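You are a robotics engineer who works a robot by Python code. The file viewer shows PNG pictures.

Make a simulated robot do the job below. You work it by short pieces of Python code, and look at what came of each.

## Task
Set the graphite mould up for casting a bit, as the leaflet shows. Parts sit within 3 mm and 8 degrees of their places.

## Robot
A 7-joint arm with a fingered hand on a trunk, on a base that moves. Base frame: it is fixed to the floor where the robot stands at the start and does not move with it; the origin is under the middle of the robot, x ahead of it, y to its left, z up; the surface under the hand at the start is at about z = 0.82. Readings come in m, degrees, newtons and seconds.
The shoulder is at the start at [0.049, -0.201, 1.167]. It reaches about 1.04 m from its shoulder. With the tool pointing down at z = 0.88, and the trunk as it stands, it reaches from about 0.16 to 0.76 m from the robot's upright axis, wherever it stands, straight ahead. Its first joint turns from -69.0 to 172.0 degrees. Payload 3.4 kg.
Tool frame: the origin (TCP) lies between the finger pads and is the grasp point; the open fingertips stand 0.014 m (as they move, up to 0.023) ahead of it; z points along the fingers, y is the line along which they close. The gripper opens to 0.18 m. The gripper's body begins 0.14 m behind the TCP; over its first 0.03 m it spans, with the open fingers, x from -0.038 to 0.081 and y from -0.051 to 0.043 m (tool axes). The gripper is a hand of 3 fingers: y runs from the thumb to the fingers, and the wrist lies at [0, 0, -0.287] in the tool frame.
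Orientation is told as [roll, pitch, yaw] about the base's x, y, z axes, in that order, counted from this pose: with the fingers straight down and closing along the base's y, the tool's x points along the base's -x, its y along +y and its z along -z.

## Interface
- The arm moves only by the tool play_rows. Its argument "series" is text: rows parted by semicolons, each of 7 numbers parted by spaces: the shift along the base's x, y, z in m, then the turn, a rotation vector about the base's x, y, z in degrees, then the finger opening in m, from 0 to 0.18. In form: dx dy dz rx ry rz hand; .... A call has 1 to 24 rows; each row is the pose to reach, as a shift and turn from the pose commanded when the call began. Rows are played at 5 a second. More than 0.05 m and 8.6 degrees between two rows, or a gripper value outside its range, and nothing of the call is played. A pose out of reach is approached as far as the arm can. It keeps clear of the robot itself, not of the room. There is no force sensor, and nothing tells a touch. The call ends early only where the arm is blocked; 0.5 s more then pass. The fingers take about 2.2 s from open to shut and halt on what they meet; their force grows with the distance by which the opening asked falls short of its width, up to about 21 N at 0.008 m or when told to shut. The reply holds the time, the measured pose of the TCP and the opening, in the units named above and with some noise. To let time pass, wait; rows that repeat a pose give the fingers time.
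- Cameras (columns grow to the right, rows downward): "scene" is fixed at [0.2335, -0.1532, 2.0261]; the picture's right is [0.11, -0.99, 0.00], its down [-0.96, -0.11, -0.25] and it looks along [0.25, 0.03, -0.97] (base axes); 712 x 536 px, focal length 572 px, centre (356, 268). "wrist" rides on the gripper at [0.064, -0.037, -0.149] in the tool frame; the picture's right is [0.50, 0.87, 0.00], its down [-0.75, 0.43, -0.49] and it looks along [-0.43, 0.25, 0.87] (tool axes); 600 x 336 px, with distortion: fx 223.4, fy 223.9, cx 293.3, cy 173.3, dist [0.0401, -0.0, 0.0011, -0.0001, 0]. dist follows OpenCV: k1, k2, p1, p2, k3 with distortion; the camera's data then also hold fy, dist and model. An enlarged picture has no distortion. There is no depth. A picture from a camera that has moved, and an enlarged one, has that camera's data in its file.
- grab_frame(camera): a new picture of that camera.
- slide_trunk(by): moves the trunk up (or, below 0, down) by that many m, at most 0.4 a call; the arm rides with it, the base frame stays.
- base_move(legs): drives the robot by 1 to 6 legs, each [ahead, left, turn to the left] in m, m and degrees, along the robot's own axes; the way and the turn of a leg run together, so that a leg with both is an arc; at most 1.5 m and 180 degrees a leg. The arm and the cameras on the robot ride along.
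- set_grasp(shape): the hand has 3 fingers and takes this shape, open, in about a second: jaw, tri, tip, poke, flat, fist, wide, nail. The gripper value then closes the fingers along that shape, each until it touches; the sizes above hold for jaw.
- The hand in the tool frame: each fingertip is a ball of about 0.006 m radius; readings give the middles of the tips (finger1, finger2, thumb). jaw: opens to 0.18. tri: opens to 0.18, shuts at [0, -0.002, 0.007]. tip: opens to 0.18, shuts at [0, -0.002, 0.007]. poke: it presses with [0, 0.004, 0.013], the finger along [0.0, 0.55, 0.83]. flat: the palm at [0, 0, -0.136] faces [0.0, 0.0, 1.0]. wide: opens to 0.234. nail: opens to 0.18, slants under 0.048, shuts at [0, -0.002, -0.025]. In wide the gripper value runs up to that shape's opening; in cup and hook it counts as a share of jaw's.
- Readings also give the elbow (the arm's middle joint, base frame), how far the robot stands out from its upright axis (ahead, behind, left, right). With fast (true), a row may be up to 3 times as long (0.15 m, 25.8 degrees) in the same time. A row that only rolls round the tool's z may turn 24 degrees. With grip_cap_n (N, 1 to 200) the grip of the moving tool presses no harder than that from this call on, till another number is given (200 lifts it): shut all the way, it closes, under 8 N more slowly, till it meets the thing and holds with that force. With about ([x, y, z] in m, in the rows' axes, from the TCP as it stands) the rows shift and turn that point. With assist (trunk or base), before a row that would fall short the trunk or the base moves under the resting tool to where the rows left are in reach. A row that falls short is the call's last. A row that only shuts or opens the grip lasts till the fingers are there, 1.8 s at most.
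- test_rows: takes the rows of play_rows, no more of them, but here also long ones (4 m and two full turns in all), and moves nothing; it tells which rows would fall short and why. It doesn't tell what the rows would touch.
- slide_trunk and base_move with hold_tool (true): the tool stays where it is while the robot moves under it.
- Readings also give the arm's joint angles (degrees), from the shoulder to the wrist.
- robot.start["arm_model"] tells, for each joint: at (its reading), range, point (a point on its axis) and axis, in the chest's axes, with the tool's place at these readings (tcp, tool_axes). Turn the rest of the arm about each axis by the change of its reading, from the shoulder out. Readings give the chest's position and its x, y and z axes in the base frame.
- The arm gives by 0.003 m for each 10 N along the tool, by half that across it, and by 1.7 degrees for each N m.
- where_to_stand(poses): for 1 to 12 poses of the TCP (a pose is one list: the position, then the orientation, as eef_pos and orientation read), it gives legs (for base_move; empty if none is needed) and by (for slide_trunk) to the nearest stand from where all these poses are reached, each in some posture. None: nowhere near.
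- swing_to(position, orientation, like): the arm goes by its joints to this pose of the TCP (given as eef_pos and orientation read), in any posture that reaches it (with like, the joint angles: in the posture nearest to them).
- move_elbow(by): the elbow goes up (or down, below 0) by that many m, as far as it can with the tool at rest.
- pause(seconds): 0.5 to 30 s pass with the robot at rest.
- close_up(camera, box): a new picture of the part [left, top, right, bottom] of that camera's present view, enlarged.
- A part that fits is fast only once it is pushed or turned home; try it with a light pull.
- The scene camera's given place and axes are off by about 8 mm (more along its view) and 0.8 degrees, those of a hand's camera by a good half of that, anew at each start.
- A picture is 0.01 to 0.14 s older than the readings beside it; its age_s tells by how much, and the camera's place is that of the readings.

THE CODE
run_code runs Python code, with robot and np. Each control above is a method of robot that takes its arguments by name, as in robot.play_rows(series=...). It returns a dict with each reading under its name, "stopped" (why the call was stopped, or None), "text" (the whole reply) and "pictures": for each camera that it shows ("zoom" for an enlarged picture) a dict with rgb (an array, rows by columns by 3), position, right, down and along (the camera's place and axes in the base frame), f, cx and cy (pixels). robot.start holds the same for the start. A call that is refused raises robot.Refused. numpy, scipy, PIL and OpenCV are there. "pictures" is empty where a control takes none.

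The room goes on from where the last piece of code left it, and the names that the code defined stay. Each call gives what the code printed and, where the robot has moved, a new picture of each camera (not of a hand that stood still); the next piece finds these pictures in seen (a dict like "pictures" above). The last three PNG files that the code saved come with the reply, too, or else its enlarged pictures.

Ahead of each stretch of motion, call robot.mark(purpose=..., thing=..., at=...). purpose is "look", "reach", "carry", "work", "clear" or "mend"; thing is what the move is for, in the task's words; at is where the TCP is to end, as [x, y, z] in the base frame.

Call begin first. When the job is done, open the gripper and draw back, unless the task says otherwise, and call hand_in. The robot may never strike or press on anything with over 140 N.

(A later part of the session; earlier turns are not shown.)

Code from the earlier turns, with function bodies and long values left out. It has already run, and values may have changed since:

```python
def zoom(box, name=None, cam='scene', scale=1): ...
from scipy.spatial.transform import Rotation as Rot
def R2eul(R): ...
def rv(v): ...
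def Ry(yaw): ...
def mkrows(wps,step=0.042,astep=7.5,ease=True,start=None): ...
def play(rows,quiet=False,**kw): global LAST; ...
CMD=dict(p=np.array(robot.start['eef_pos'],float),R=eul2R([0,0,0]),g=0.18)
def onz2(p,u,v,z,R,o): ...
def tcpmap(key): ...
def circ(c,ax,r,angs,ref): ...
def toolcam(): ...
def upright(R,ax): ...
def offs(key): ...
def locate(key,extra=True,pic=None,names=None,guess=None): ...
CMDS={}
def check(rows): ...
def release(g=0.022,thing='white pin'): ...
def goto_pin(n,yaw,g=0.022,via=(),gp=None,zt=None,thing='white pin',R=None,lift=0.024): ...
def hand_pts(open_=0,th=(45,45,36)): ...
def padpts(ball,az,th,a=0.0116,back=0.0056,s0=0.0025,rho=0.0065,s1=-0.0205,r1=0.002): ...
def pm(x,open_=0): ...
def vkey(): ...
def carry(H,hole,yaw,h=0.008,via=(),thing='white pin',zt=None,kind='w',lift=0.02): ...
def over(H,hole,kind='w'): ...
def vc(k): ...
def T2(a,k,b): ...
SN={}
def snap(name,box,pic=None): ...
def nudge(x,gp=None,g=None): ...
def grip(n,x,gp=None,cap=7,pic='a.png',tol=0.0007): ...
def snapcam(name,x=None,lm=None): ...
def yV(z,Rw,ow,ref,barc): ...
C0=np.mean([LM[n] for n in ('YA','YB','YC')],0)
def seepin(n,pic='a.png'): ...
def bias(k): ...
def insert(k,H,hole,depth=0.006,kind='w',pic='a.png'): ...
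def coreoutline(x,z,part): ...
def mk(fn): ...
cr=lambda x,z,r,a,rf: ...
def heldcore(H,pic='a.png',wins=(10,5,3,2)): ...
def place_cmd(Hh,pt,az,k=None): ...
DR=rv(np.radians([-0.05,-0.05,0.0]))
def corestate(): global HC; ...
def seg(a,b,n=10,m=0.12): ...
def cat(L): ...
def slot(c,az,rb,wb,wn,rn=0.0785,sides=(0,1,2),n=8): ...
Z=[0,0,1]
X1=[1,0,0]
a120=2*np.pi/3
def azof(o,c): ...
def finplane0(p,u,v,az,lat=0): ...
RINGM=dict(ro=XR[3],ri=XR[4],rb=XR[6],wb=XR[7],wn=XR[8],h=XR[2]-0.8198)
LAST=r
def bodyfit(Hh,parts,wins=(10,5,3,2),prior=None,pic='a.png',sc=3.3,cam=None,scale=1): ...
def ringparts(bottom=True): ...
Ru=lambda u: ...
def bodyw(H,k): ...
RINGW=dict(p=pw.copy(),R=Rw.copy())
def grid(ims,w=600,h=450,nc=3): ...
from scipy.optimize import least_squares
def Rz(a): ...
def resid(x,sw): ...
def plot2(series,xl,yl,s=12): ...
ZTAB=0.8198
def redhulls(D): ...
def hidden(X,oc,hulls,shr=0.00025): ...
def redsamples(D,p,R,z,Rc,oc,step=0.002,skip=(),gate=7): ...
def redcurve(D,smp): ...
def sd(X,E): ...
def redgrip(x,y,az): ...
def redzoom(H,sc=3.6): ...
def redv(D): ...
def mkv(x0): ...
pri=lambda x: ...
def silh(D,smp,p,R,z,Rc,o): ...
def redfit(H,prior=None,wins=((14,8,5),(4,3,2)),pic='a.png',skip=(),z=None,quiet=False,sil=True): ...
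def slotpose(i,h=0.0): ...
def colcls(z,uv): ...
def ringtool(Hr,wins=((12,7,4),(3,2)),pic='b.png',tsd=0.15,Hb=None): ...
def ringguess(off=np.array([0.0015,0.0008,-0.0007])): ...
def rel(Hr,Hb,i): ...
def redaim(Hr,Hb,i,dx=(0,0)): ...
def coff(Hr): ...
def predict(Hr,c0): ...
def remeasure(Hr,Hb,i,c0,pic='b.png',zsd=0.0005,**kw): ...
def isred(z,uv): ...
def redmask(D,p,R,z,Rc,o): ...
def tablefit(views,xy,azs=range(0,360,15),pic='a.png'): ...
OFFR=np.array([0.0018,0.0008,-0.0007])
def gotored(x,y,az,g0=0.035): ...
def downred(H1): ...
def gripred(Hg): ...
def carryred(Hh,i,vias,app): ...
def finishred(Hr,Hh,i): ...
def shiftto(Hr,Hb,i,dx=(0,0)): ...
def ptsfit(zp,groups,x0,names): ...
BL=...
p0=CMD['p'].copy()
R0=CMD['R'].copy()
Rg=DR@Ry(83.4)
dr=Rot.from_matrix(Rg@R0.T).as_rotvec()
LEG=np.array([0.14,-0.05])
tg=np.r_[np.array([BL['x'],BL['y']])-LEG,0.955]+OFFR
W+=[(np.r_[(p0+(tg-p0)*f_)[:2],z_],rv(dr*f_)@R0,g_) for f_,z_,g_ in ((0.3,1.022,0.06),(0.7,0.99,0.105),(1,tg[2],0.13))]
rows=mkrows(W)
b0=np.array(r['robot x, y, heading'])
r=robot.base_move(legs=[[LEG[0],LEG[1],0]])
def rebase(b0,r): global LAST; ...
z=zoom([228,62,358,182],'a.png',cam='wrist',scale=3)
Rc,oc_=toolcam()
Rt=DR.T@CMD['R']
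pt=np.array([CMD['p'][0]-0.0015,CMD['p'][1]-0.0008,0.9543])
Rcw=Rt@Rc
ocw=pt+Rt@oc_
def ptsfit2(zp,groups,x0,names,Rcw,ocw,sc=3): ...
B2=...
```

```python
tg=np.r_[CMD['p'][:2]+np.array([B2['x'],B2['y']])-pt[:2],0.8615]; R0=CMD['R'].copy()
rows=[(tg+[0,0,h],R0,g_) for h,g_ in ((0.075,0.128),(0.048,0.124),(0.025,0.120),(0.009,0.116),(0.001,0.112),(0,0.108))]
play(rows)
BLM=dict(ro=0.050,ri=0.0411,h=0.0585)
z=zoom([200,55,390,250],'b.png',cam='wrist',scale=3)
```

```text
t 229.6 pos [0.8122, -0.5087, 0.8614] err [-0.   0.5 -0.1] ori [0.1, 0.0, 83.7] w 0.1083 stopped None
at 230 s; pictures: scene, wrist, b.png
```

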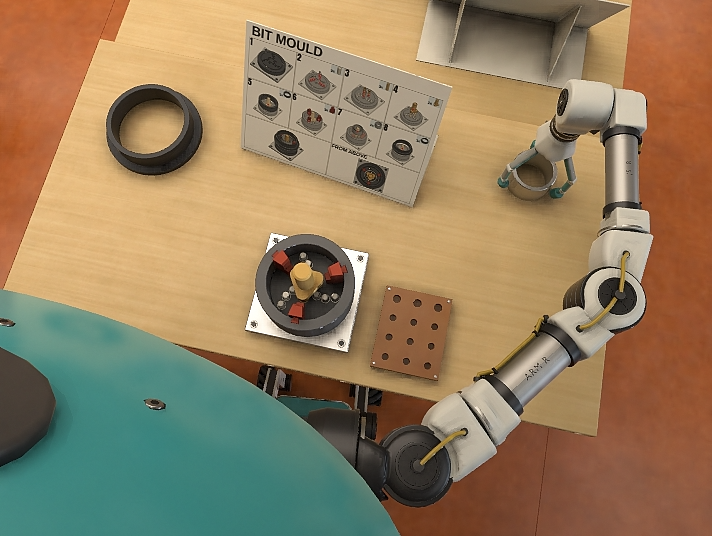

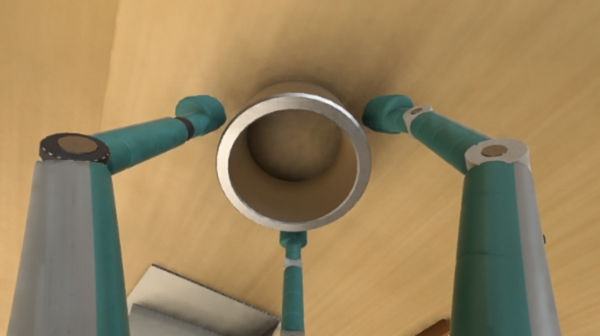

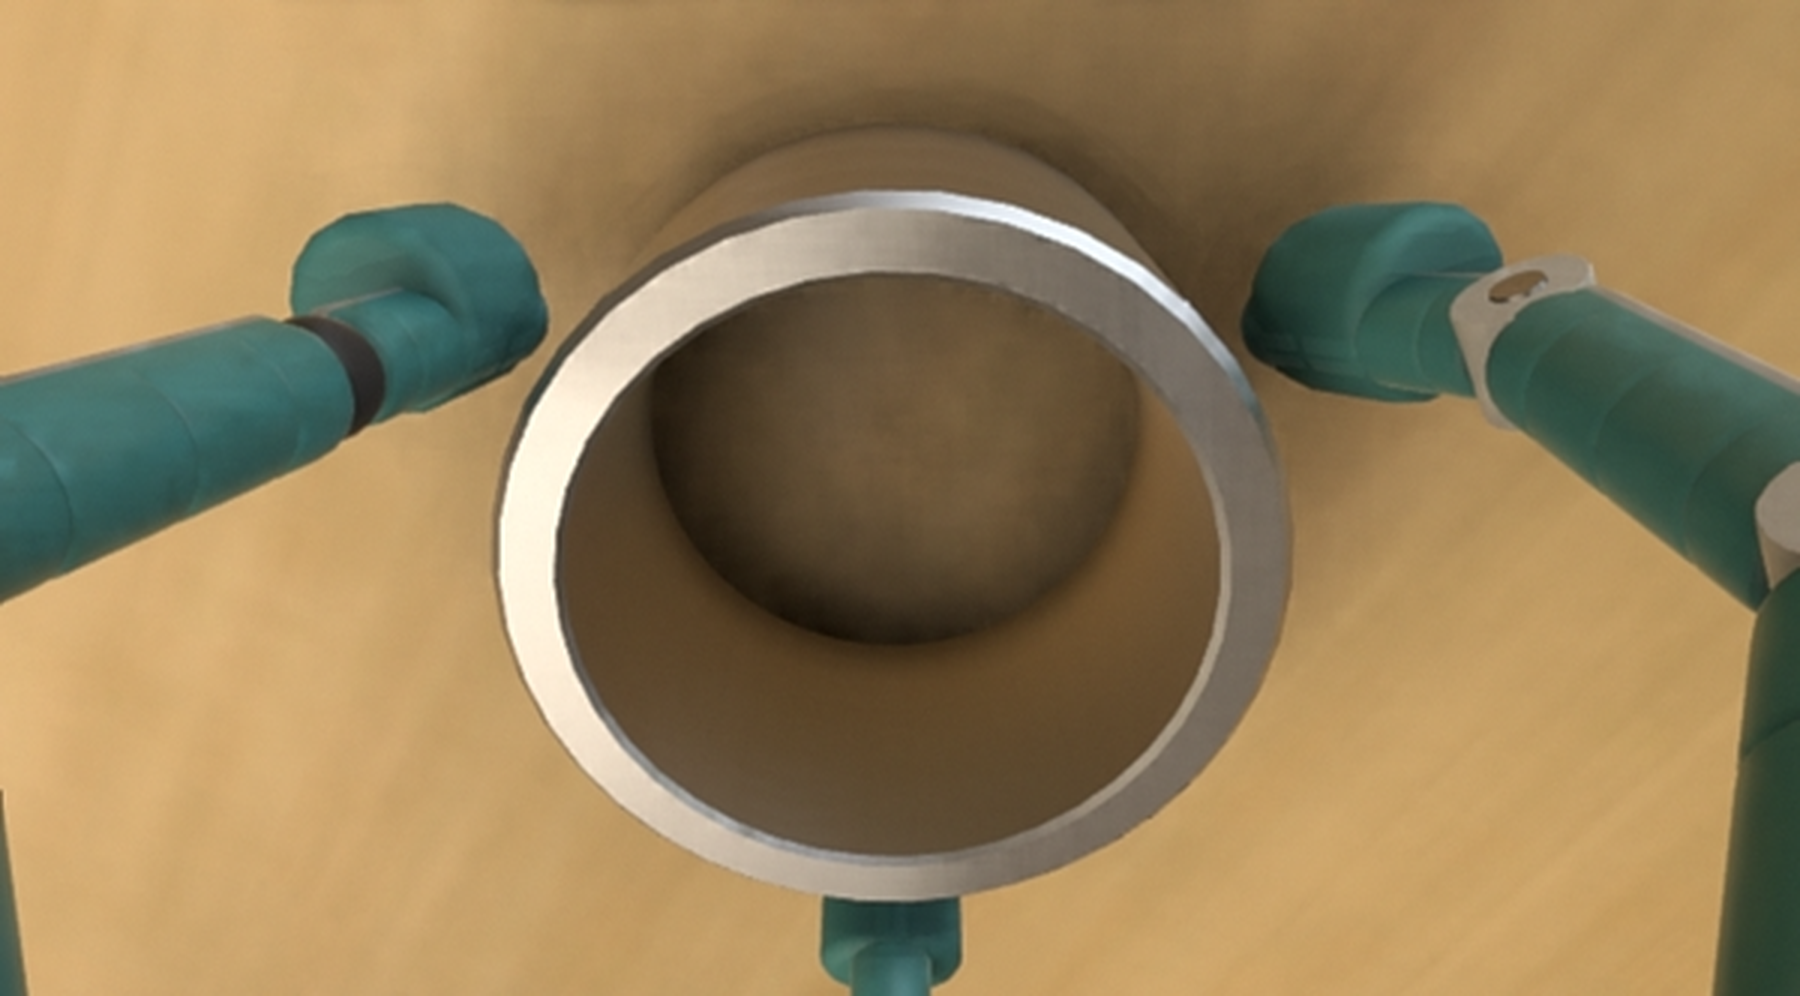

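```python
pt2=pt+(tg-np.array([0.8117,-0.5107,0.9543])); ocw=pt2+Rt@oc_
B3=ptsfit2(z,[([(900,190),(1190,302),(1293,560),(493,560),(605,298)],lambda P:P['ro'],lambda P:P['h']-0.0015),
 ([(900,207),(500,560),(1285,560),(900,901)],lambda P:P['ro']-0.0015,lambda P:P['h']),
 ([(900,270),(554,570),(1230,570),(900,866)],lambda P:P['ri']+0.001,lambda P:P['h']),
 ([(900,855),(1220,570),(561,570)],lambda P:P['ri'],lambda P:P['h']-0.001),
 ([(900,646),(651,410),(1140,410)],lambda P:P['ri'],lambda P:0.001),([(900,122),(1060,168)],lambda P:P['ro'],lambda P:0.0015)],[0.81,-0.51,0.049,0.04,0.065],['x','y','ro','ri','h'],Rcw,ocw)
print(pt2)
r=play([(tg,R0,0.0)]*1,grip_cap_n=200); print(r['fingertips'],r['width'])
BLM=dict(ro=(B2['ro']+B3['ro'])/2,ri=(B2['ri']+B3['ri'])/2,h=B3['h'])
def blankparts():
    Q=BLM; h=Q['h']   # body x axis points to the camera's side
    return [cat([circ([0,0,h],Z,Q['ro']-0.0015,np.arange(120,241,3),X1),circ([0,0,h-0.001],Z,Q['ri'],np.arange(110,251,3),X1)]),cat([circ([0,0,h],Z,Q['ri']+0.001,np.arange(-40,41,3),X1),circ([0,0,h-0.0015],Z,Q['ro'],np.arange(-50,51,3),X1)]),circ([0,0,0.001],Z,Q['ri'],np.arange(110,251,3),X1)]
HB=dict(p=Rt.T@(np.array([B3['x'],B3['y'],ZTAB])-pt2),R=Rt.T@Rz(83.6+210))
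HB=bodyfit(HB,blankparts(),wins=(5,3,2),prior=lambda x:np.r_[x[2]/0.0005,x[5]/0.0001,x[3:5]*10/np.radians(0.3)],sc=5)
```

```text
{'x': 0.8111, 'y': -0.5103, 'ro': 0.05, 'ri': 0.041, 'h': 0.0593} [-0.06  0.28 -0.21 -0.2  -0.14  0.   -0.03 -0.13  0.28  0.01 -0.08 -0.26  0.06 -0.1  -0.22  0.33 -0.06 -0.07  0.39  0.    0.21]
[ 0.8108 -0.51    0.8615]
t 230.8 pos [0.8127, -0.5091, 0.8609] err [ 0.5  0.1 -0.6] ori [0.2, 0.0, 83.6] w 0.0918 stopped None
[[0.0463, 0.0272, 0.0071], [-0.0453, 0.0273, 0.0078], [0.0, -0.0521, 0.0068]] 0.0918
in tool [ 0.1689 -0.0893 41.0409] tilt [-0.2926  0.2581] moved [-0.144   0.2922 -0.6591] [0.2582 0.2924 0.    ] [(82, 88, 0.4), (59, 61, 0.21), (47, 47, 0.17)]
at 231 s; pictures: scene, wrist, a.png
```

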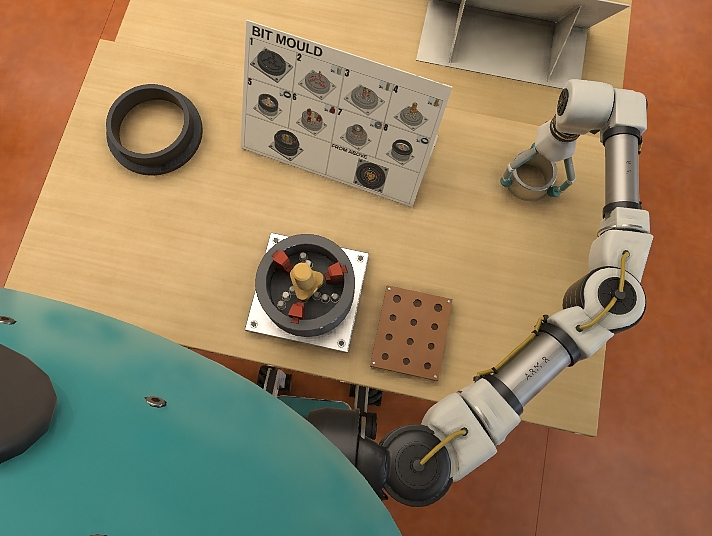

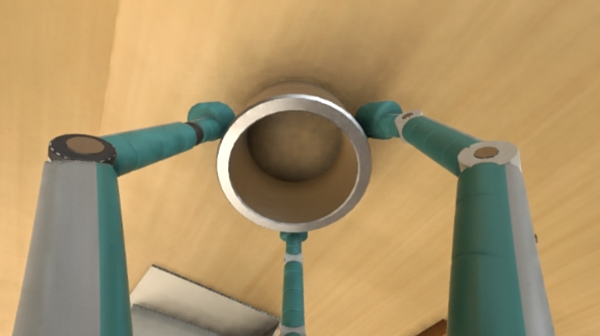

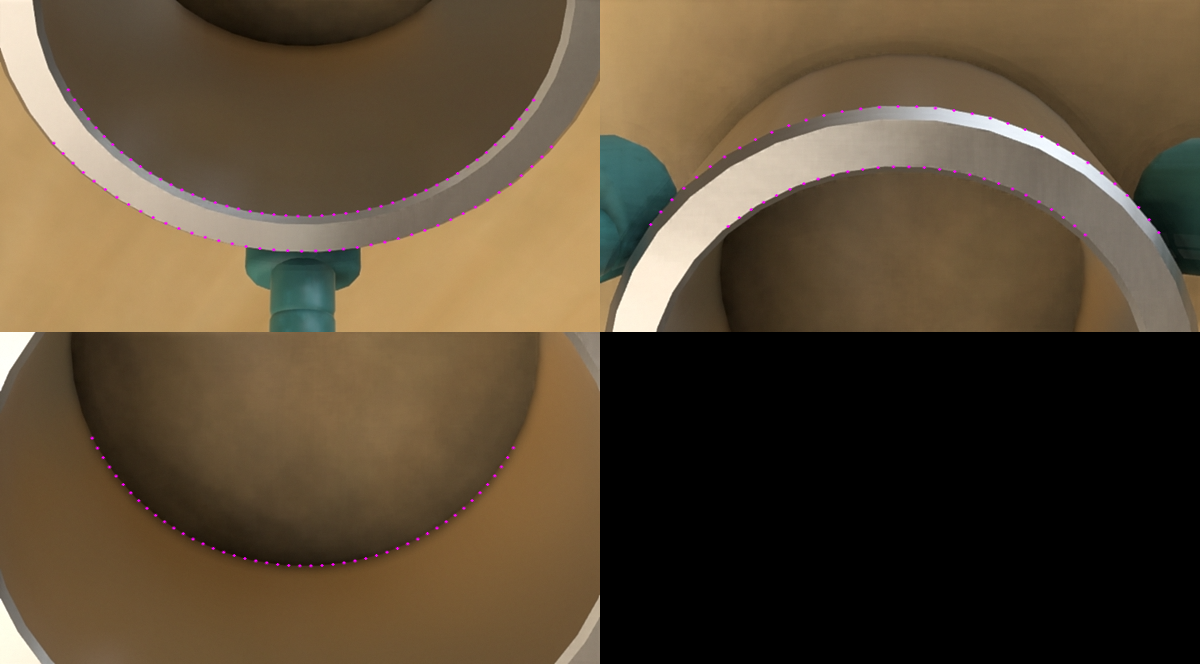

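```python
p0=CMD['p'].copy(); R0=CMD['R'].copy(); tg=np.array([C0[0]+0.0012,C0[1]+0.0008,0.9371+0.010+0.041+0.001])
W=[(p0+[0,0,0.012],R0,0,0.008),(p0+[-0.005,0.004,0.05],R0,0,0.022),(np.array([0.765,-0.47,0.985]),R0,0,0.034),(np.array([0.66,-0.34,1.05]),R0,0,0.038),(np.array([0.56,-0.16,1.07]),R0,0,0.038),(np.array([0.512,-0.068,1.069]),R0,0,0.03),(np.r_[tg[:2],1.058],R0,0,0.018),(tg+[0,0,0.015],R0,0,0.022),(tg,R0,0,0.01)]
rows=mkrows(W); print(len(rows)); check(rows)
for r_ in rows: print(r_[0],end=' ')
```

```text
27
[ 0.8122 -0.5092  0.8654] [ 0.8122 -0.5092  0.8731] [ 0.8096 -0.5071  0.8935] [ 0.805  -0.5034  0.9153] [ 0.7899 -0.4907  0.9417] [ 0.7747 -0.4781  0.9681] [ 0.7572 -0.4604  0.9898] [ 0.7357 -0.4337  1.0031] [ 0.7141 -0.407   1.0165] [ 0.6926 -0.3803  1.0298] [ 0.671  -0.3536  1.0432] [ 0.6513 -0.3243  1.0517] [ 0.6335 -0.2922  1.0553] [ 0.6157 -0.2602  1.0589] [ 0.5979 -0.2282  1.0624] [ 0.5801 -0.1961  1.066 ] [ 0.5623 -0.1641  1.0695] [ 0.5483 -0.1375  1.0698] [ 0.5348 -0.1117  1.0695] [ 0.5214 -0.086   1.0692] [ 0.5098 -0.0636  1.0671] [ 0.5025 -0.0491  1.0607] [ 0.4993 -0.043   1.0457] [ 0.4993 -0.043   1.0244] [ 0.4993 -0.043   1.0036] [ 0.4993 -0.043   0.9939] [ 0.4993 -0.043   0.9891]
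at 231 s; pictures: scene, wrist
```

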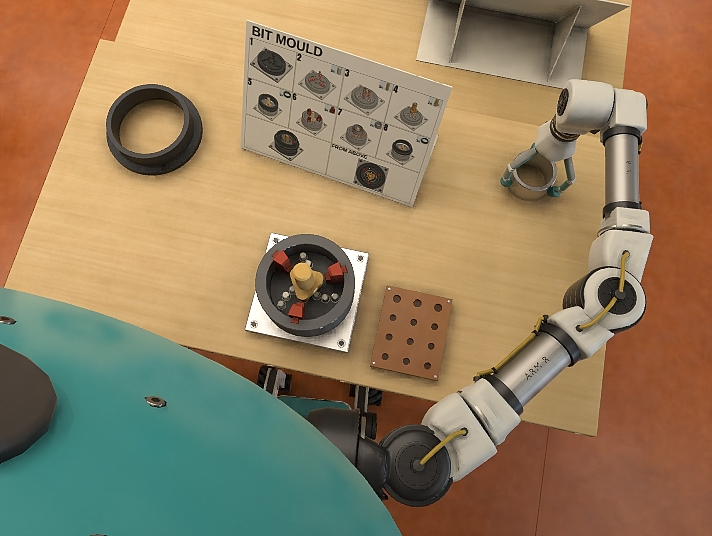

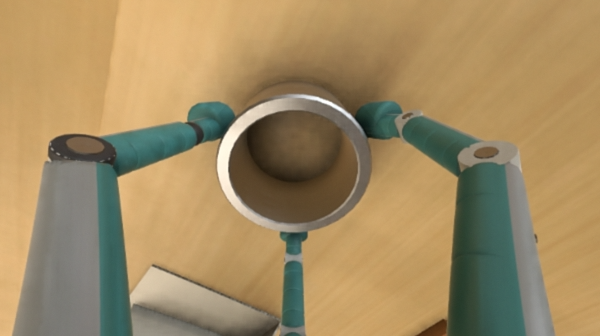

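```python
robot.mark(purpose='carry',thing='steel blank ring',at=[tg[0],tg[1],0.9465])
rows1=rows[:21]+[(np.array([0.5015,-0.047,1.063]),R0,0),(np.r_[tg[:2],1.056],R0,0)]
r=play(rows1); print(r['joint angles'])
HB=bodyfit(HB,blankparts(),wins=(14,8,5,3,2),prior=lambda x:np.r_[x[5]/0.0001],sc=5)
```

```text
t 236.0 pos [0.499, -0.0416, 1.0559] err [-0.3  1.4 -0.1] ori [0.2, 0.1, 83.6] w 0.0919 stopped None
[112.8, 25.8, -83.4, 112.9, -69.5, 96.9, 95.7]
in tool [ 0.2182 -0.3612 42.9506] tilt [-0.7382  0.3909] moved [ 0.0493 -0.2719  1.9097] [0.1328 0.4456 0.    ] [(78, 88, 0.35), (59, 61, 0.2), (47, 47, 0.24)]
at 236 s; pictures: scene, wrist, a.png
```

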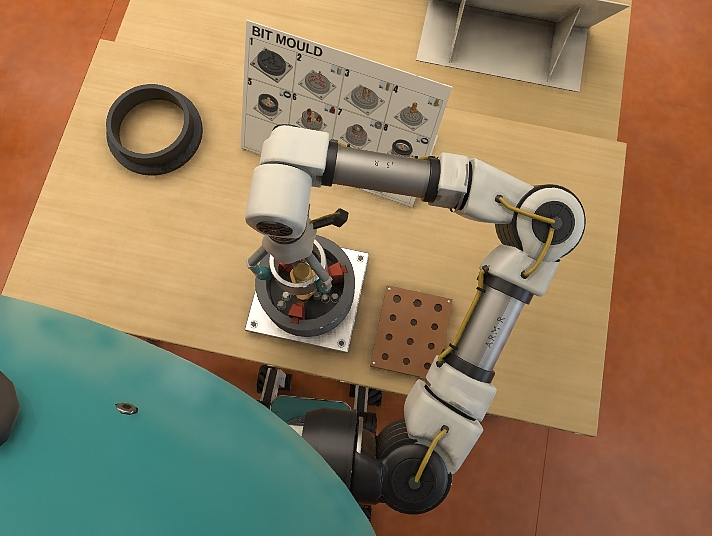

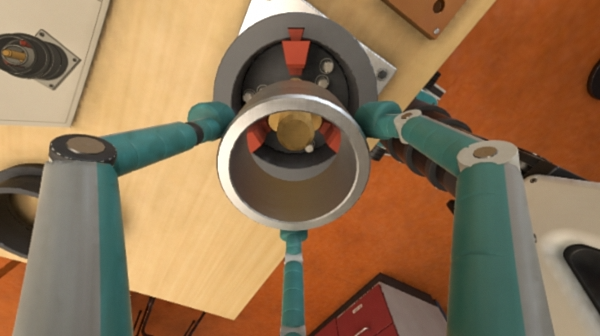

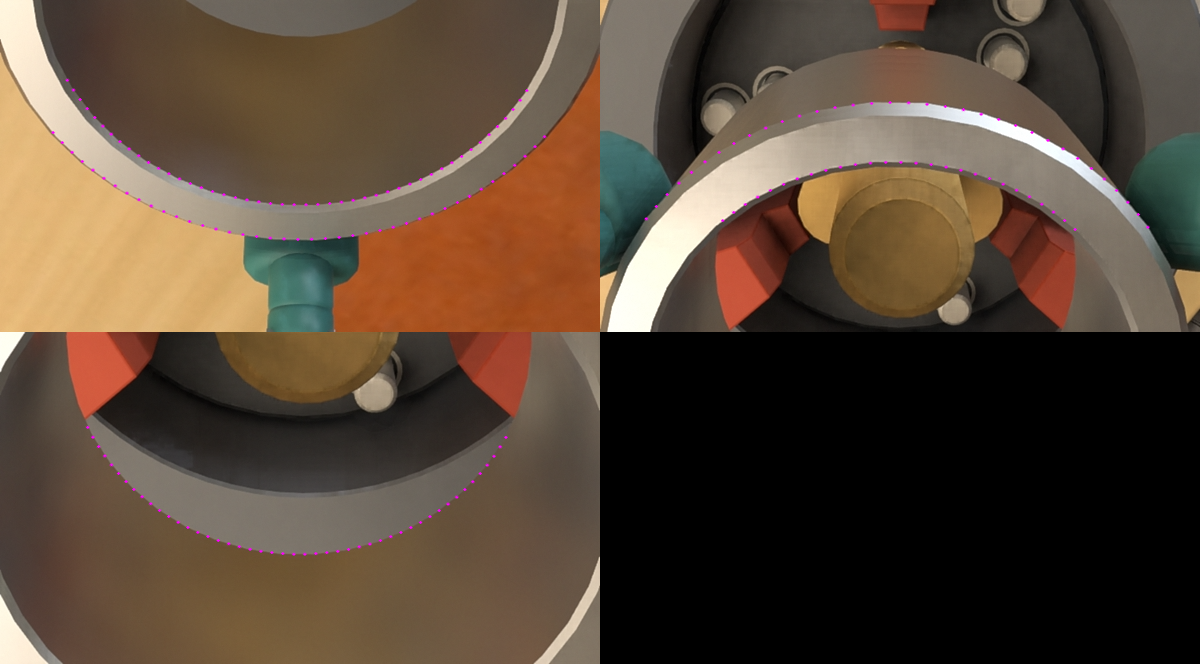

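```python
k=vkey(); p_,Rt_=locate(k); print(offs(k)[0]*1e3,np.degrees(Rot.from_matrix(offs(k)[1]).as_rotvec()))
pw,Rw=bodyw(HB,k); print((pw-np.r_[RINGW['p'][:2],C0[2]])*1e3,np.degrees(Rw[:2,2]))
Hr=dict(p=Rt_.T@(RINGW['p']-p_),R=Rt_.T@RINGW['R'])
def ringparts2(azc):
    h=RINGM['h']; a=azc-np.degrees(np.arctan2(RINGW['R'][1,0],RINGW['R'][0,0]))
    return [cat([circ([0,0,h-0.001],Z,RINGM['ri'],a+np.arange(-50,-12,2.),X1),circ([0,0,h-0.001],Z,RINGM['ro'],a+np.arange(-62,-35,2.),X1)]),cat([circ([0,0,h-0.001],Z,RINGM['ri'],a+np.arange(14,52,2.),X1),circ([0,0,h-0.001],Z,RINGM['ro'],a+np.arange(36,63,2.),X1)]),circ([0,0,h-0.001],Z,RINGM['ri'],a+np.arange(145,216,2.),X1)]
Hr2=bodyfit(Hr,ringparts2(293.6),wins=(4,3,2),prior=lambda x:np.r_[x[5]/0.00001,x[3:5]*10/np.radians(0.1),x[2]/0.0005],sc=6,pic='b.png')
zf=zoom([0,150,110,270],'c.png',cam='wrist',scale=2); SN['fun_a']=dict(z=zf,cam=vc(k))
```

```text
locate v48 {'A3': 26, 'A2': 23, 'B2': 35, 'B3': 45, 'C3': 13} med 0.026 d [-1.5124  0.4973 -0.5736] [ 0.0144  0.0077 -0.0067] sd [0.2534 0.2571 0.1965]
[ 0.4762 -1.1218  0.6189] [ 0.2106 -0.1617  0.1364]
[  1.087    1.9515 140.811 ] [-0.1925  1.0382]
in tool [  1.8097   0.2712 189.6081] tilt [-0.0168  0.1034] moved [ 0.2252 -0.0163 -0.3419] [0.0431 0.3573 0.    ] [(33, 33, 0.2), (33, 33, 0.19), (36, 36, 0.0)]
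at 236 s; pictures: b.png, c.png
```

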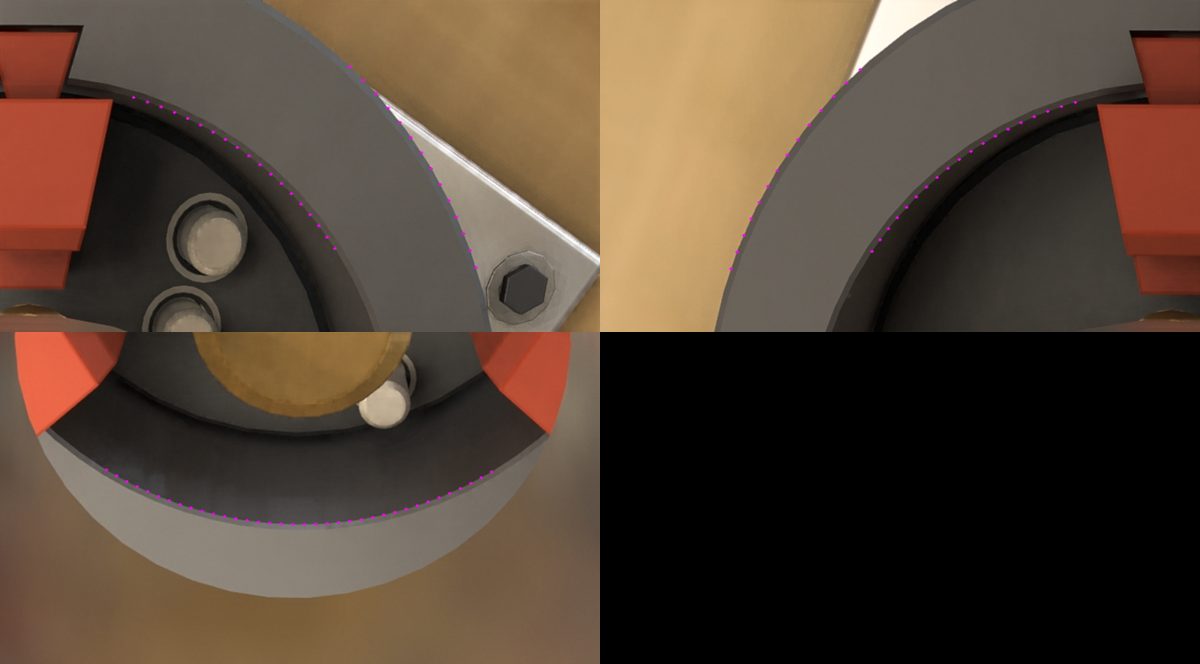

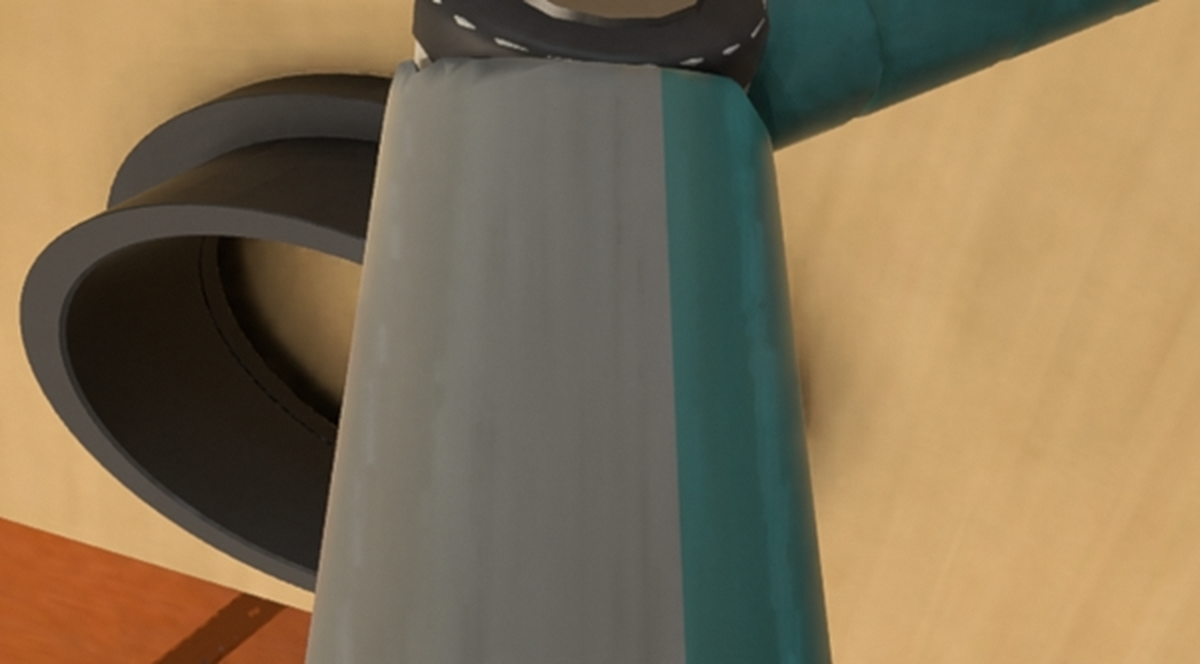

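```python
ptb,azb=slotpose(2); Hb=redfit(dict(p=Rt_.T@(ptb-p_),R=Rt_.T@Rz(azb)),wins=((8,5),(3,2)),prior=lambda x:np.r_[x[3:5]*10/np.radians(0.3)],sil=False,pic='c.png'); rel(Hr,Hb,2)
CM=np.r_[RINGW['p'][:2],C0[2]]
def axisaim(HB,k,pt,gain=1.0):
    p_,Rt_=tcpmap(k); Rw=Rt_@HB['R']; v=np.cross(Rw[:,2],Z); Rd=rv(v*gain)@Rt_
    return pt-Rd@HB['p']+(CMD['p']-p_), CMD['R']@Rt_.T@Rd
tg,Rn=axisaim(HB,k,CM+[0.0002,0.0004,0],0.8); print(tg,R2eul(Rn))
play([(tg+[0,0,h],Rn,0) for h in (0.132,0.114,0.096,0.082,0.073,0.069)])
HB=bodyfit(HB,blankparts(),wins=(10,5,3,2),prior=lambda x:np.r_[x[5]/0.0001],sc=5,pic='a.png')
k=vkey(); p_,Rt_=locate(k); print(offs(k)[0]*1e3)
pw,Rw=bodyw(HB,k); print((pw-CM)*1e3,np.degrees(Rw[:2,2]))
```

```text
in tool [ 66.1552 -37.6814 181.6142] grip pt [ 57.0106 -31.6299 115.0866] tilt [0.2978 0.4219] az 59.63 moved [-0.675  -0.3993 -2.4121] [ 0.3424 -0.0246 -0.4081] [(214, 243, 0.19)]
tongue bottom rel slot (out,left,up) [ -0.3457   0.7189 -44.5734] tongue top [-0.5211  0.4836  1.614 ] rot [ 0.2911 -0.2186  0.4099]
[ 0.4986 -0.0451  0.9152] [ 0.1921 -0.7637 83.6013]
t 237.6 pos [0.4975, -0.0449, 0.9852] err [-1.1  0.2  1. ] ori [0.5, -0.7, 83.5] w 0.0923 stopped None
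in tool [ 0.1068 -0.6488 43.0575] tilt [-0.7014  0.4334] moved [-0.1114 -0.2876  0.1069] [ 0.0425 -0.0368  0.    ] [(78, 88, 0.36), (59, 61, 0.23), (23, 47, 0.61)]
locate v49 {'A3': 27, 'A2': 19, 'B2': 26, 'B3': 45} med 0.026 d [-1.9034  1.068   1.0763] [ 0.0054 -0.0032 -0.0383] sd [0.1634 0.1601 0.1754]
[ 1.7455  0.0213 -0.3121]
[-0.7081 -0.7568 69.8238] [-0.1691  0.2993]
at 238 s; pictures: scene, wrist, c.png, a.png
```

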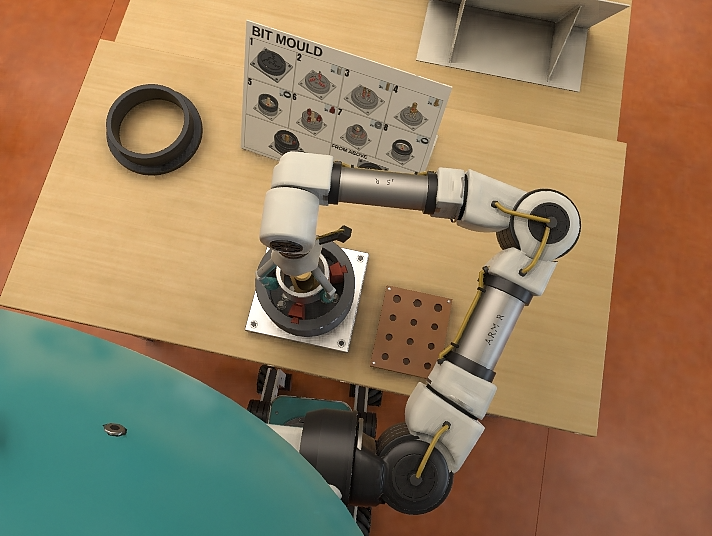

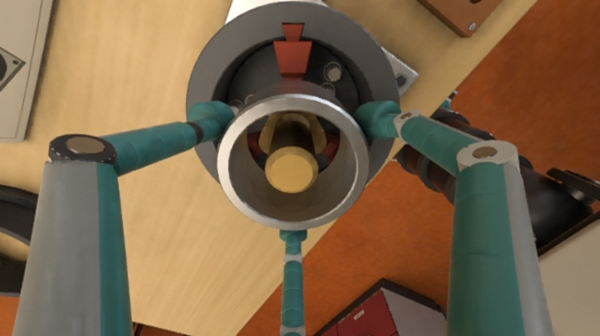

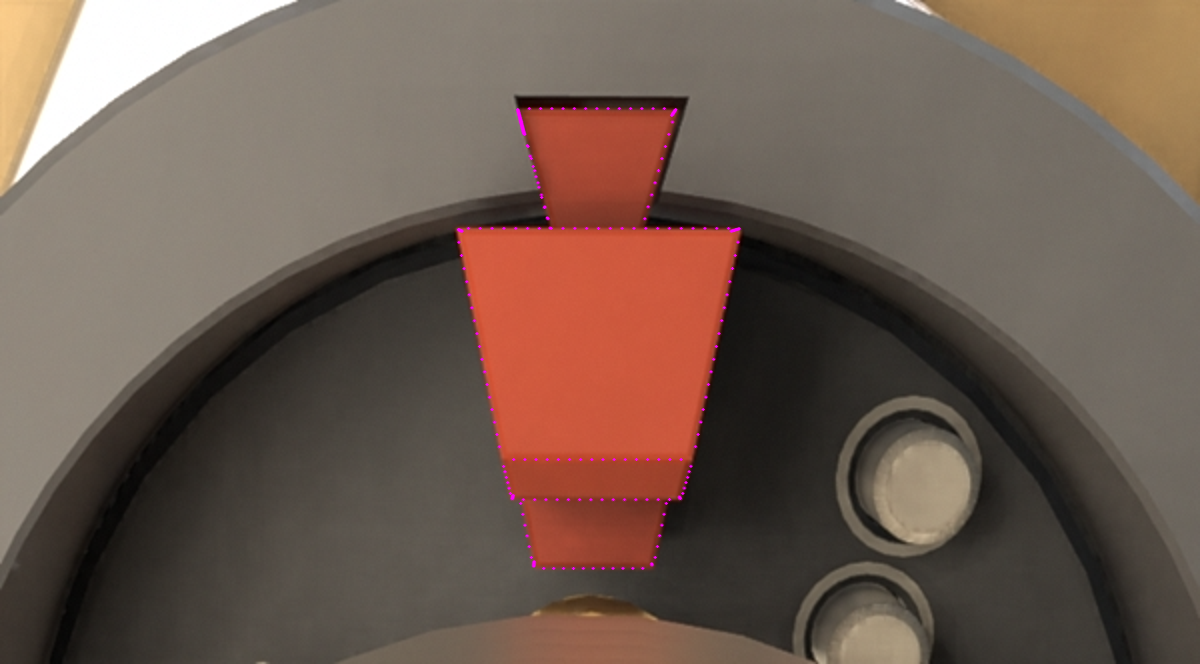

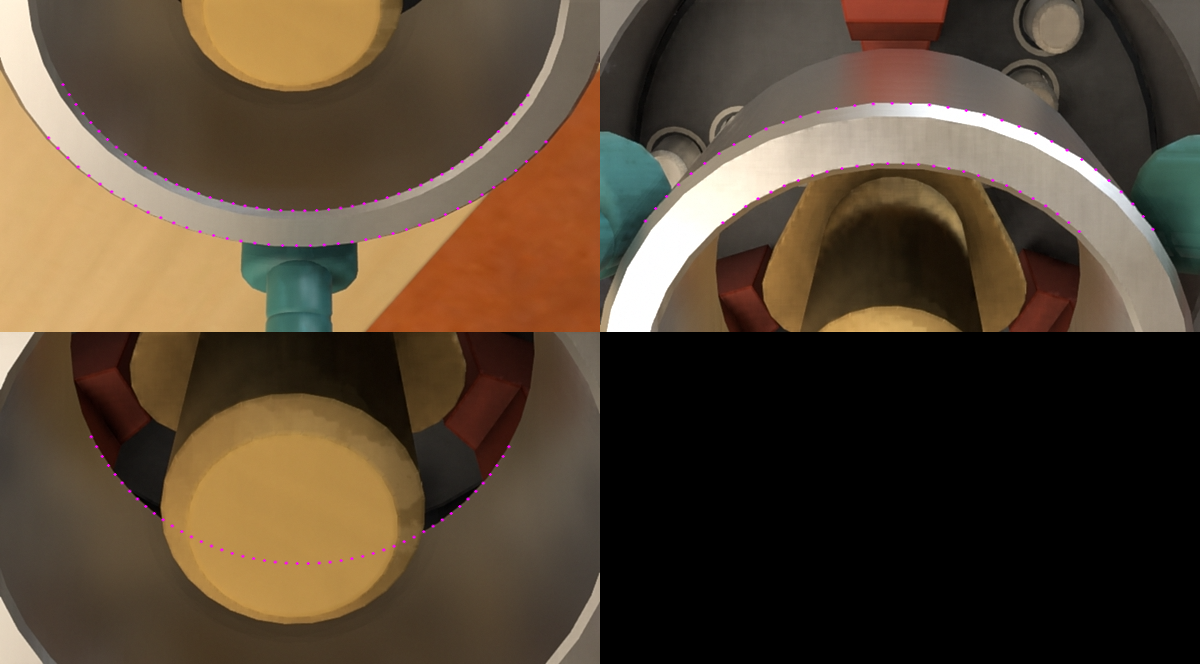

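```python
tg,Rn=axisaim(HB,k,CM+[-0.0001,0.0,0],0.0); print(tg,R2eul(Rn))
play([(tg+[0,0,h],Rn,0) for h in (0.067,0.0635,0.0595,0.054,0.047,0.041,0.0365,0.034,0.0332)])
def blankparts2():
    return blankparts()[:2]
HB=bodyfit(HB,blankparts2(),wins=(8,5,3,2),prior=lambda x:np.r_[x[5]/0.0001,x[3:5]*10/np.radians(0.5)],sc=5,pic='a.png')
k=vkey()
Hr=bodyfit(dict(p=Rt_.T@(RINGW['p']-(p_+CMD['p']-CMDS['v49']['p'])),R=Rt_.T@RINGW['R']),ringparts2(293.6)[:2],wins=(8,5,3,2),prior=lambda x:np.r_[x[5]/0.00001,x[3:5]*10/np.radians(0.1),x[2]/0.002],sc=6,pic='b.png')
print((Hr['R'].T@(HB['p']-Hr['p'])-[0,0,0.0062])*1e3,np.degrees((Hr['R'].T@HB['R'])[:2,2]))
```

```text
[ 0.4992 -0.0444  0.9144] [ 0.1921 -0.7637 83.6013]
t 239.6 pos [0.4989, -0.0436, 0.9479] err [-0.3  0.8  0.3] ori [0.4, -0.7, 83.5] w 0.0923 stopped None
in tool [-0.2823 -0.5609 43.2745] tilt [-0.4452  0.3739] moved [-0.3891  0.0879  0.217 ] [-0.0595 -0.2562 -0.    ] [(70, 88, 0.23), (60, 61, 0.2)]
in tool [ 1.1587 -0.9757 85.3983] tilt [-0.332   0.2002] moved [ 0.7723 -0.0685  2.9632] [-0.01   -0.0221 -0.    ] [(15, 33, 0.95), (14, 33, 1.02)]
[ 0.9021  0.8308 35.9326] [0.011 0.207]
at 240 s; pictures: scene, wrist, a.png, b.png
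```

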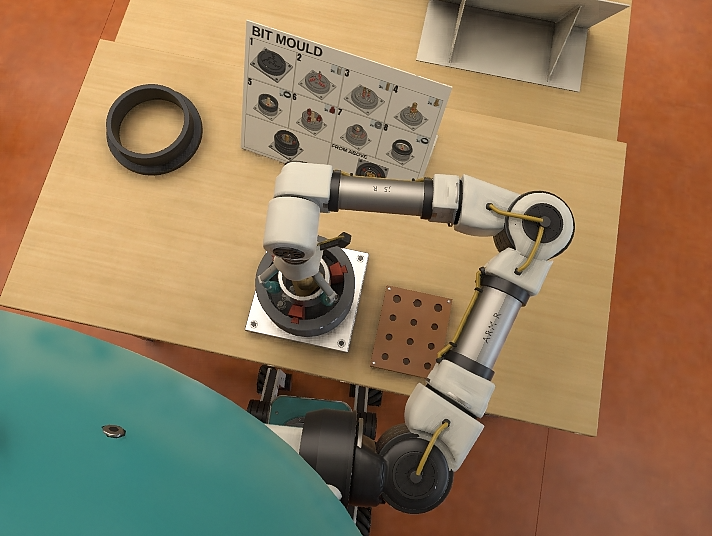

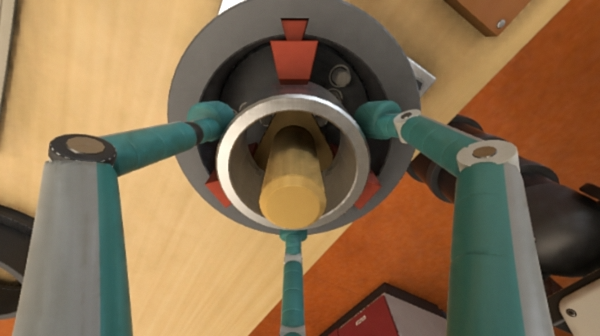

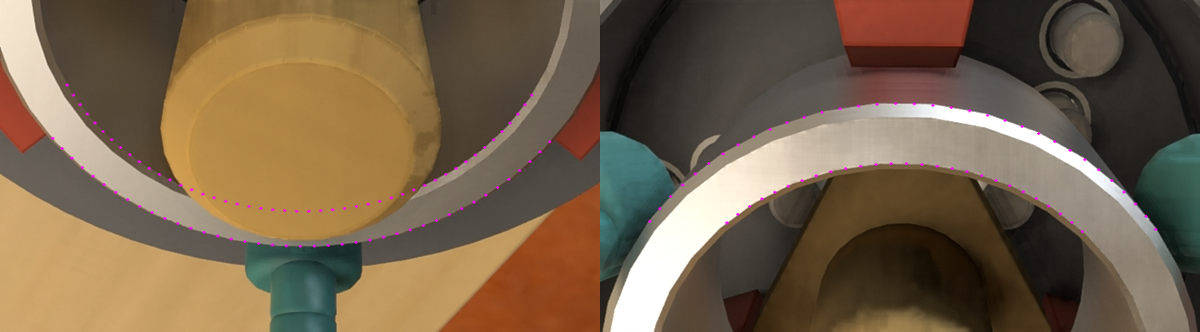

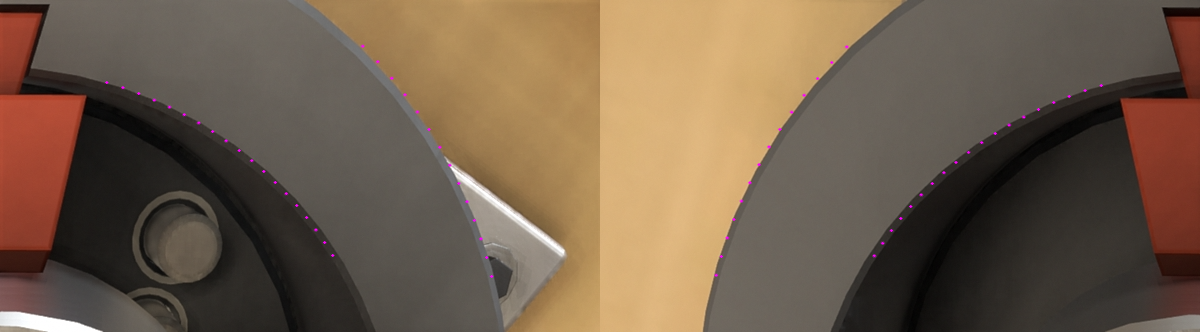

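```python
Hp=dict(p=Rt_.T@(RINGW['p']-(p_+CMD['p']-CMDS['v49']['p'])),R=Rt_.T@RINGW['R'])
Hr=ringtool(Hp,wins=((7,4),(3,2)),pic='b.png')
print((Hr['R'].T@(HB['p']-Hr['p'])-[0,0,0.0062])*1e3,np.degrees((Hr['R'].T@HB['R'])[:2,2]))
```

```text
ring moved [0.102  0.4177 0.7127] [ 0.0401  0.0288 -3.4784] [(25, 26, 0.1), (13, 14, 0.09), (5, 7, 0.31), (16, 20, 0.11), (19, 21, 0.11), (19, 22, 0.15)]
[ 0.5621  0.057  33.6766] [0.0233 0.1253]
at 240 s; pictures: b.png
```

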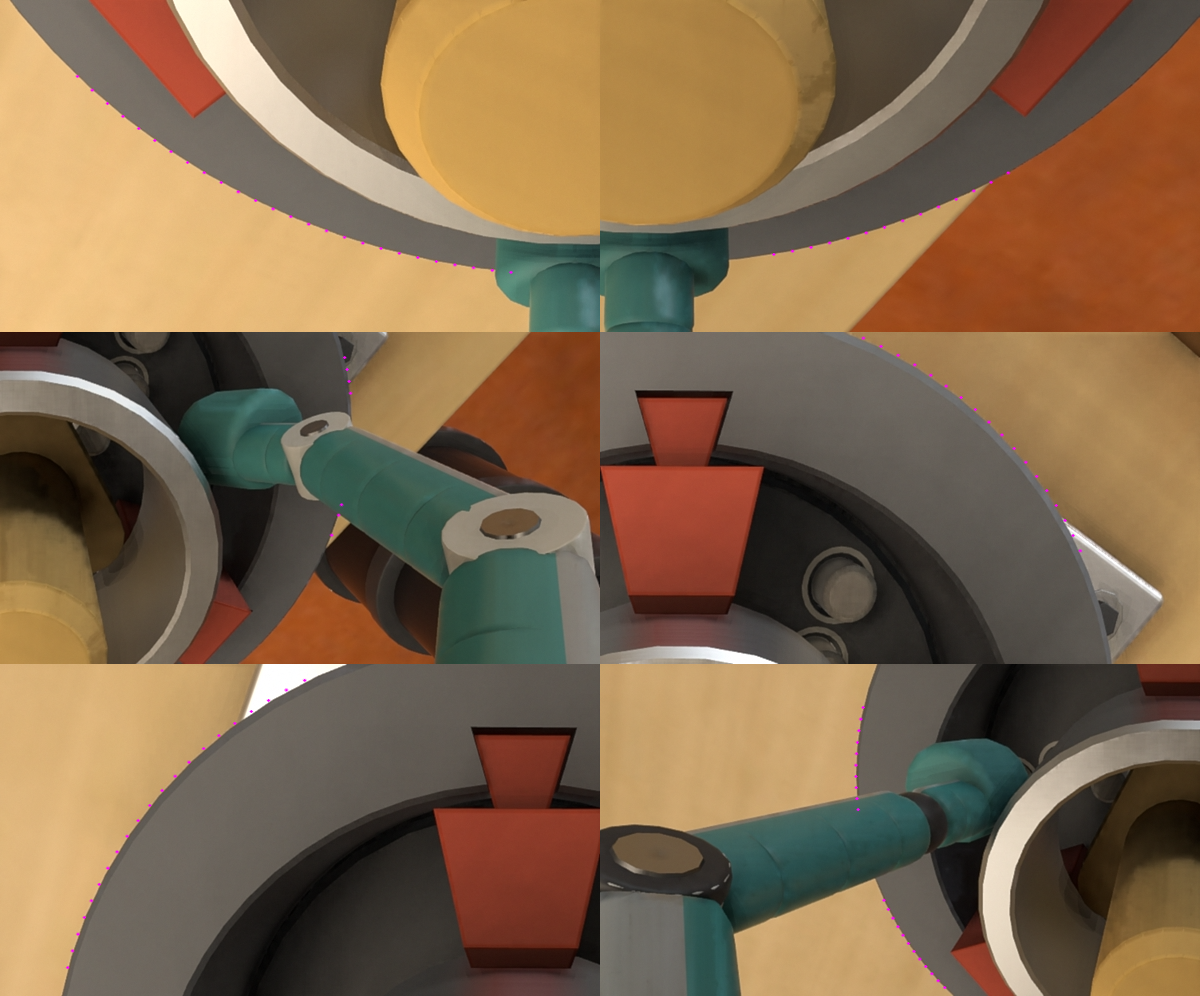

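```python
h=RINGM['h']; a=293.6-53.4
oc=lambda A:circ([0,0,h-0.001],Z,RINGM['ro'],a+A,X1); ic=lambda A:circ([0,0,h-0.001],Z,RINGM['ri'],a+A,X1)
parts=[oc(np.arange(-62,-30,2.)),oc(np.arange(30,63,2.)),oc(np.arange(125,168,2.)),oc(np.arange(192,232,2.)),cat([slot([0,0,h],2*a120,RINGM['rb'],RINGM['wb'],RINGM['wn'],sides=(1,),n=12)])]
Hr=bodyfit(Hp,parts,wins=(12,8,5,3),prior=lambda x:np.r_[x[5]/0.00001,x[3:5]*10/np.radians(1)],sc=6,pic='b.png')
print((Hr['R'].T@(HB['p']-Hr['p'])-[0,0,0.0062])*1e3,np.degrees((Hr['R'].T@HB['R'])[:2,2]))
```

```text
in tool [ 0.3637 -0.4871 83.2888] tilt [-0.5956  0.378 ] moved [-0.0227  0.4201  0.8538] [ 0.1678  0.2415 -0.    ] [(16, 16, 0.2), (17, 17, 0.18), (22, 22, 0.19), (20, 20, 0.18), (12, 12, 0.01)]
[ 0.3682 -0.1773 33.8175] [-0.1282 -0.0789]
at 240 s; pictures: b.png
```

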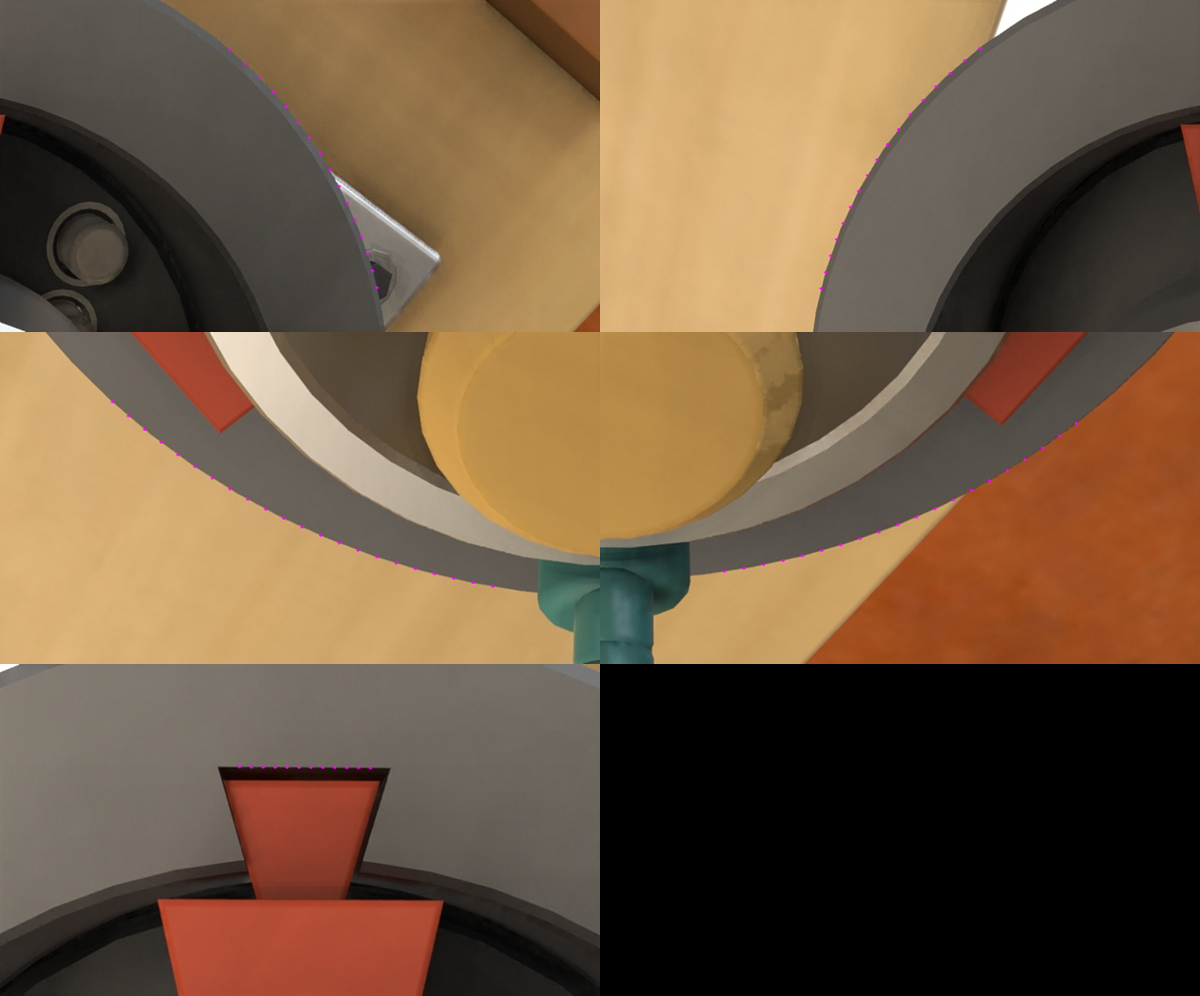

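```python
p0=CMD['p'].copy(); R0=CMD['R'].copy()
robot.mark(purpose='clear',thing='steel blank ring',at=[p0[0],p0[1],1.04])
rows=[(p0,R0,0.116),(p0+[0,0,0.008],R0,0.12),(p0+[0,0,0.03],R0,0.126),(p0+[0,0,0.06],R0,0.132),(p0+[0,0,0.083],R0,0.138),(p0+[0,0,0.093],R0,0.142)]
r=play(rows); print(r['text'])
k=vkey(); p_,Rt_=locate(k)
Hq=dict(p=Rt_.T@(CM+[0,0,0.0337]-p_),R=Rt_.T@Rz(293.6))
Hq=bodyfit(Hq,blankparts2(),wins=(8,5,3,2),prior=lambda x:np.r_[x[5]/0.0001,x[3:5]*10/np.radians(1)],sc=6,pic='a.png')
pw,Rw=bodyw(Hq,k); print((pw-CM)*1e3,np.degrees(Rw[:2,2]))
z=zoom([200,0,400,180],'b.png',cam='wrist',scale=3)
```

```text
t 242.3 pos [0.5007, -0.0443, 1.0407] err [1.5 0.1 0.1] ori [0.4, -0.7, 83.5] w 0.1428 stopped None
t: 242.3
eef_pos: [0.5007, -0.0443, 1.0407]
orientation: [0.4, -0.7, 83.5]
width: 0.1428
shape: jaw
fingertips: [[0.067, 0.0381, 0.0071], [-0.0678, 0.0394, 0.0073], [-0.0003, -0.0777, 0.007]]
joint angles: [109.6, 26.7, -83.5, 114.0, -72.2, 95.9, 95.5]
elbow: [0.5259, -0.3951, 1.2794]
joints allow a turn about the tool's z of: [80.0, -270.0]
trunk travel left (down, up): [-0.292, 0.251]
robot x, y, heading: [0.1354, -0.0519, 0.1]
stands out: [0.489, 0.279, 0.261, 0.415]
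chest position: [0.1667, -0.0538, 1.1839]
chest axes: [[0.9966, 0.0, -0.0828], [0.0002, 1.0, 0.0029], [0.0828, -0.0029, 0.9966]]
locate v51 {'A3': 26, 'A2': 22, 'A1': 10, 'B2': 20, 'B3': 47} med 0.038 d [-0.866   0.4368  0.1216] [-0.0023 -0.0024 -0.0456] sd [0.238  0.2366 0.2104]
in tool [  1.8421  -1.1773 134.4481] tilt [-0.5057  2.0831] moved [-0.0452 -2.4101 -1.2499] [ 1.7818  0.067  -0.    ] [(56, 88, 0.56), (59, 61, 0.37)]
[ 2.4051 -0.2386 34.9375] [-1.7623  0.2688]
at 242 s; pictures: scene, wrist, a.png, b.png
```

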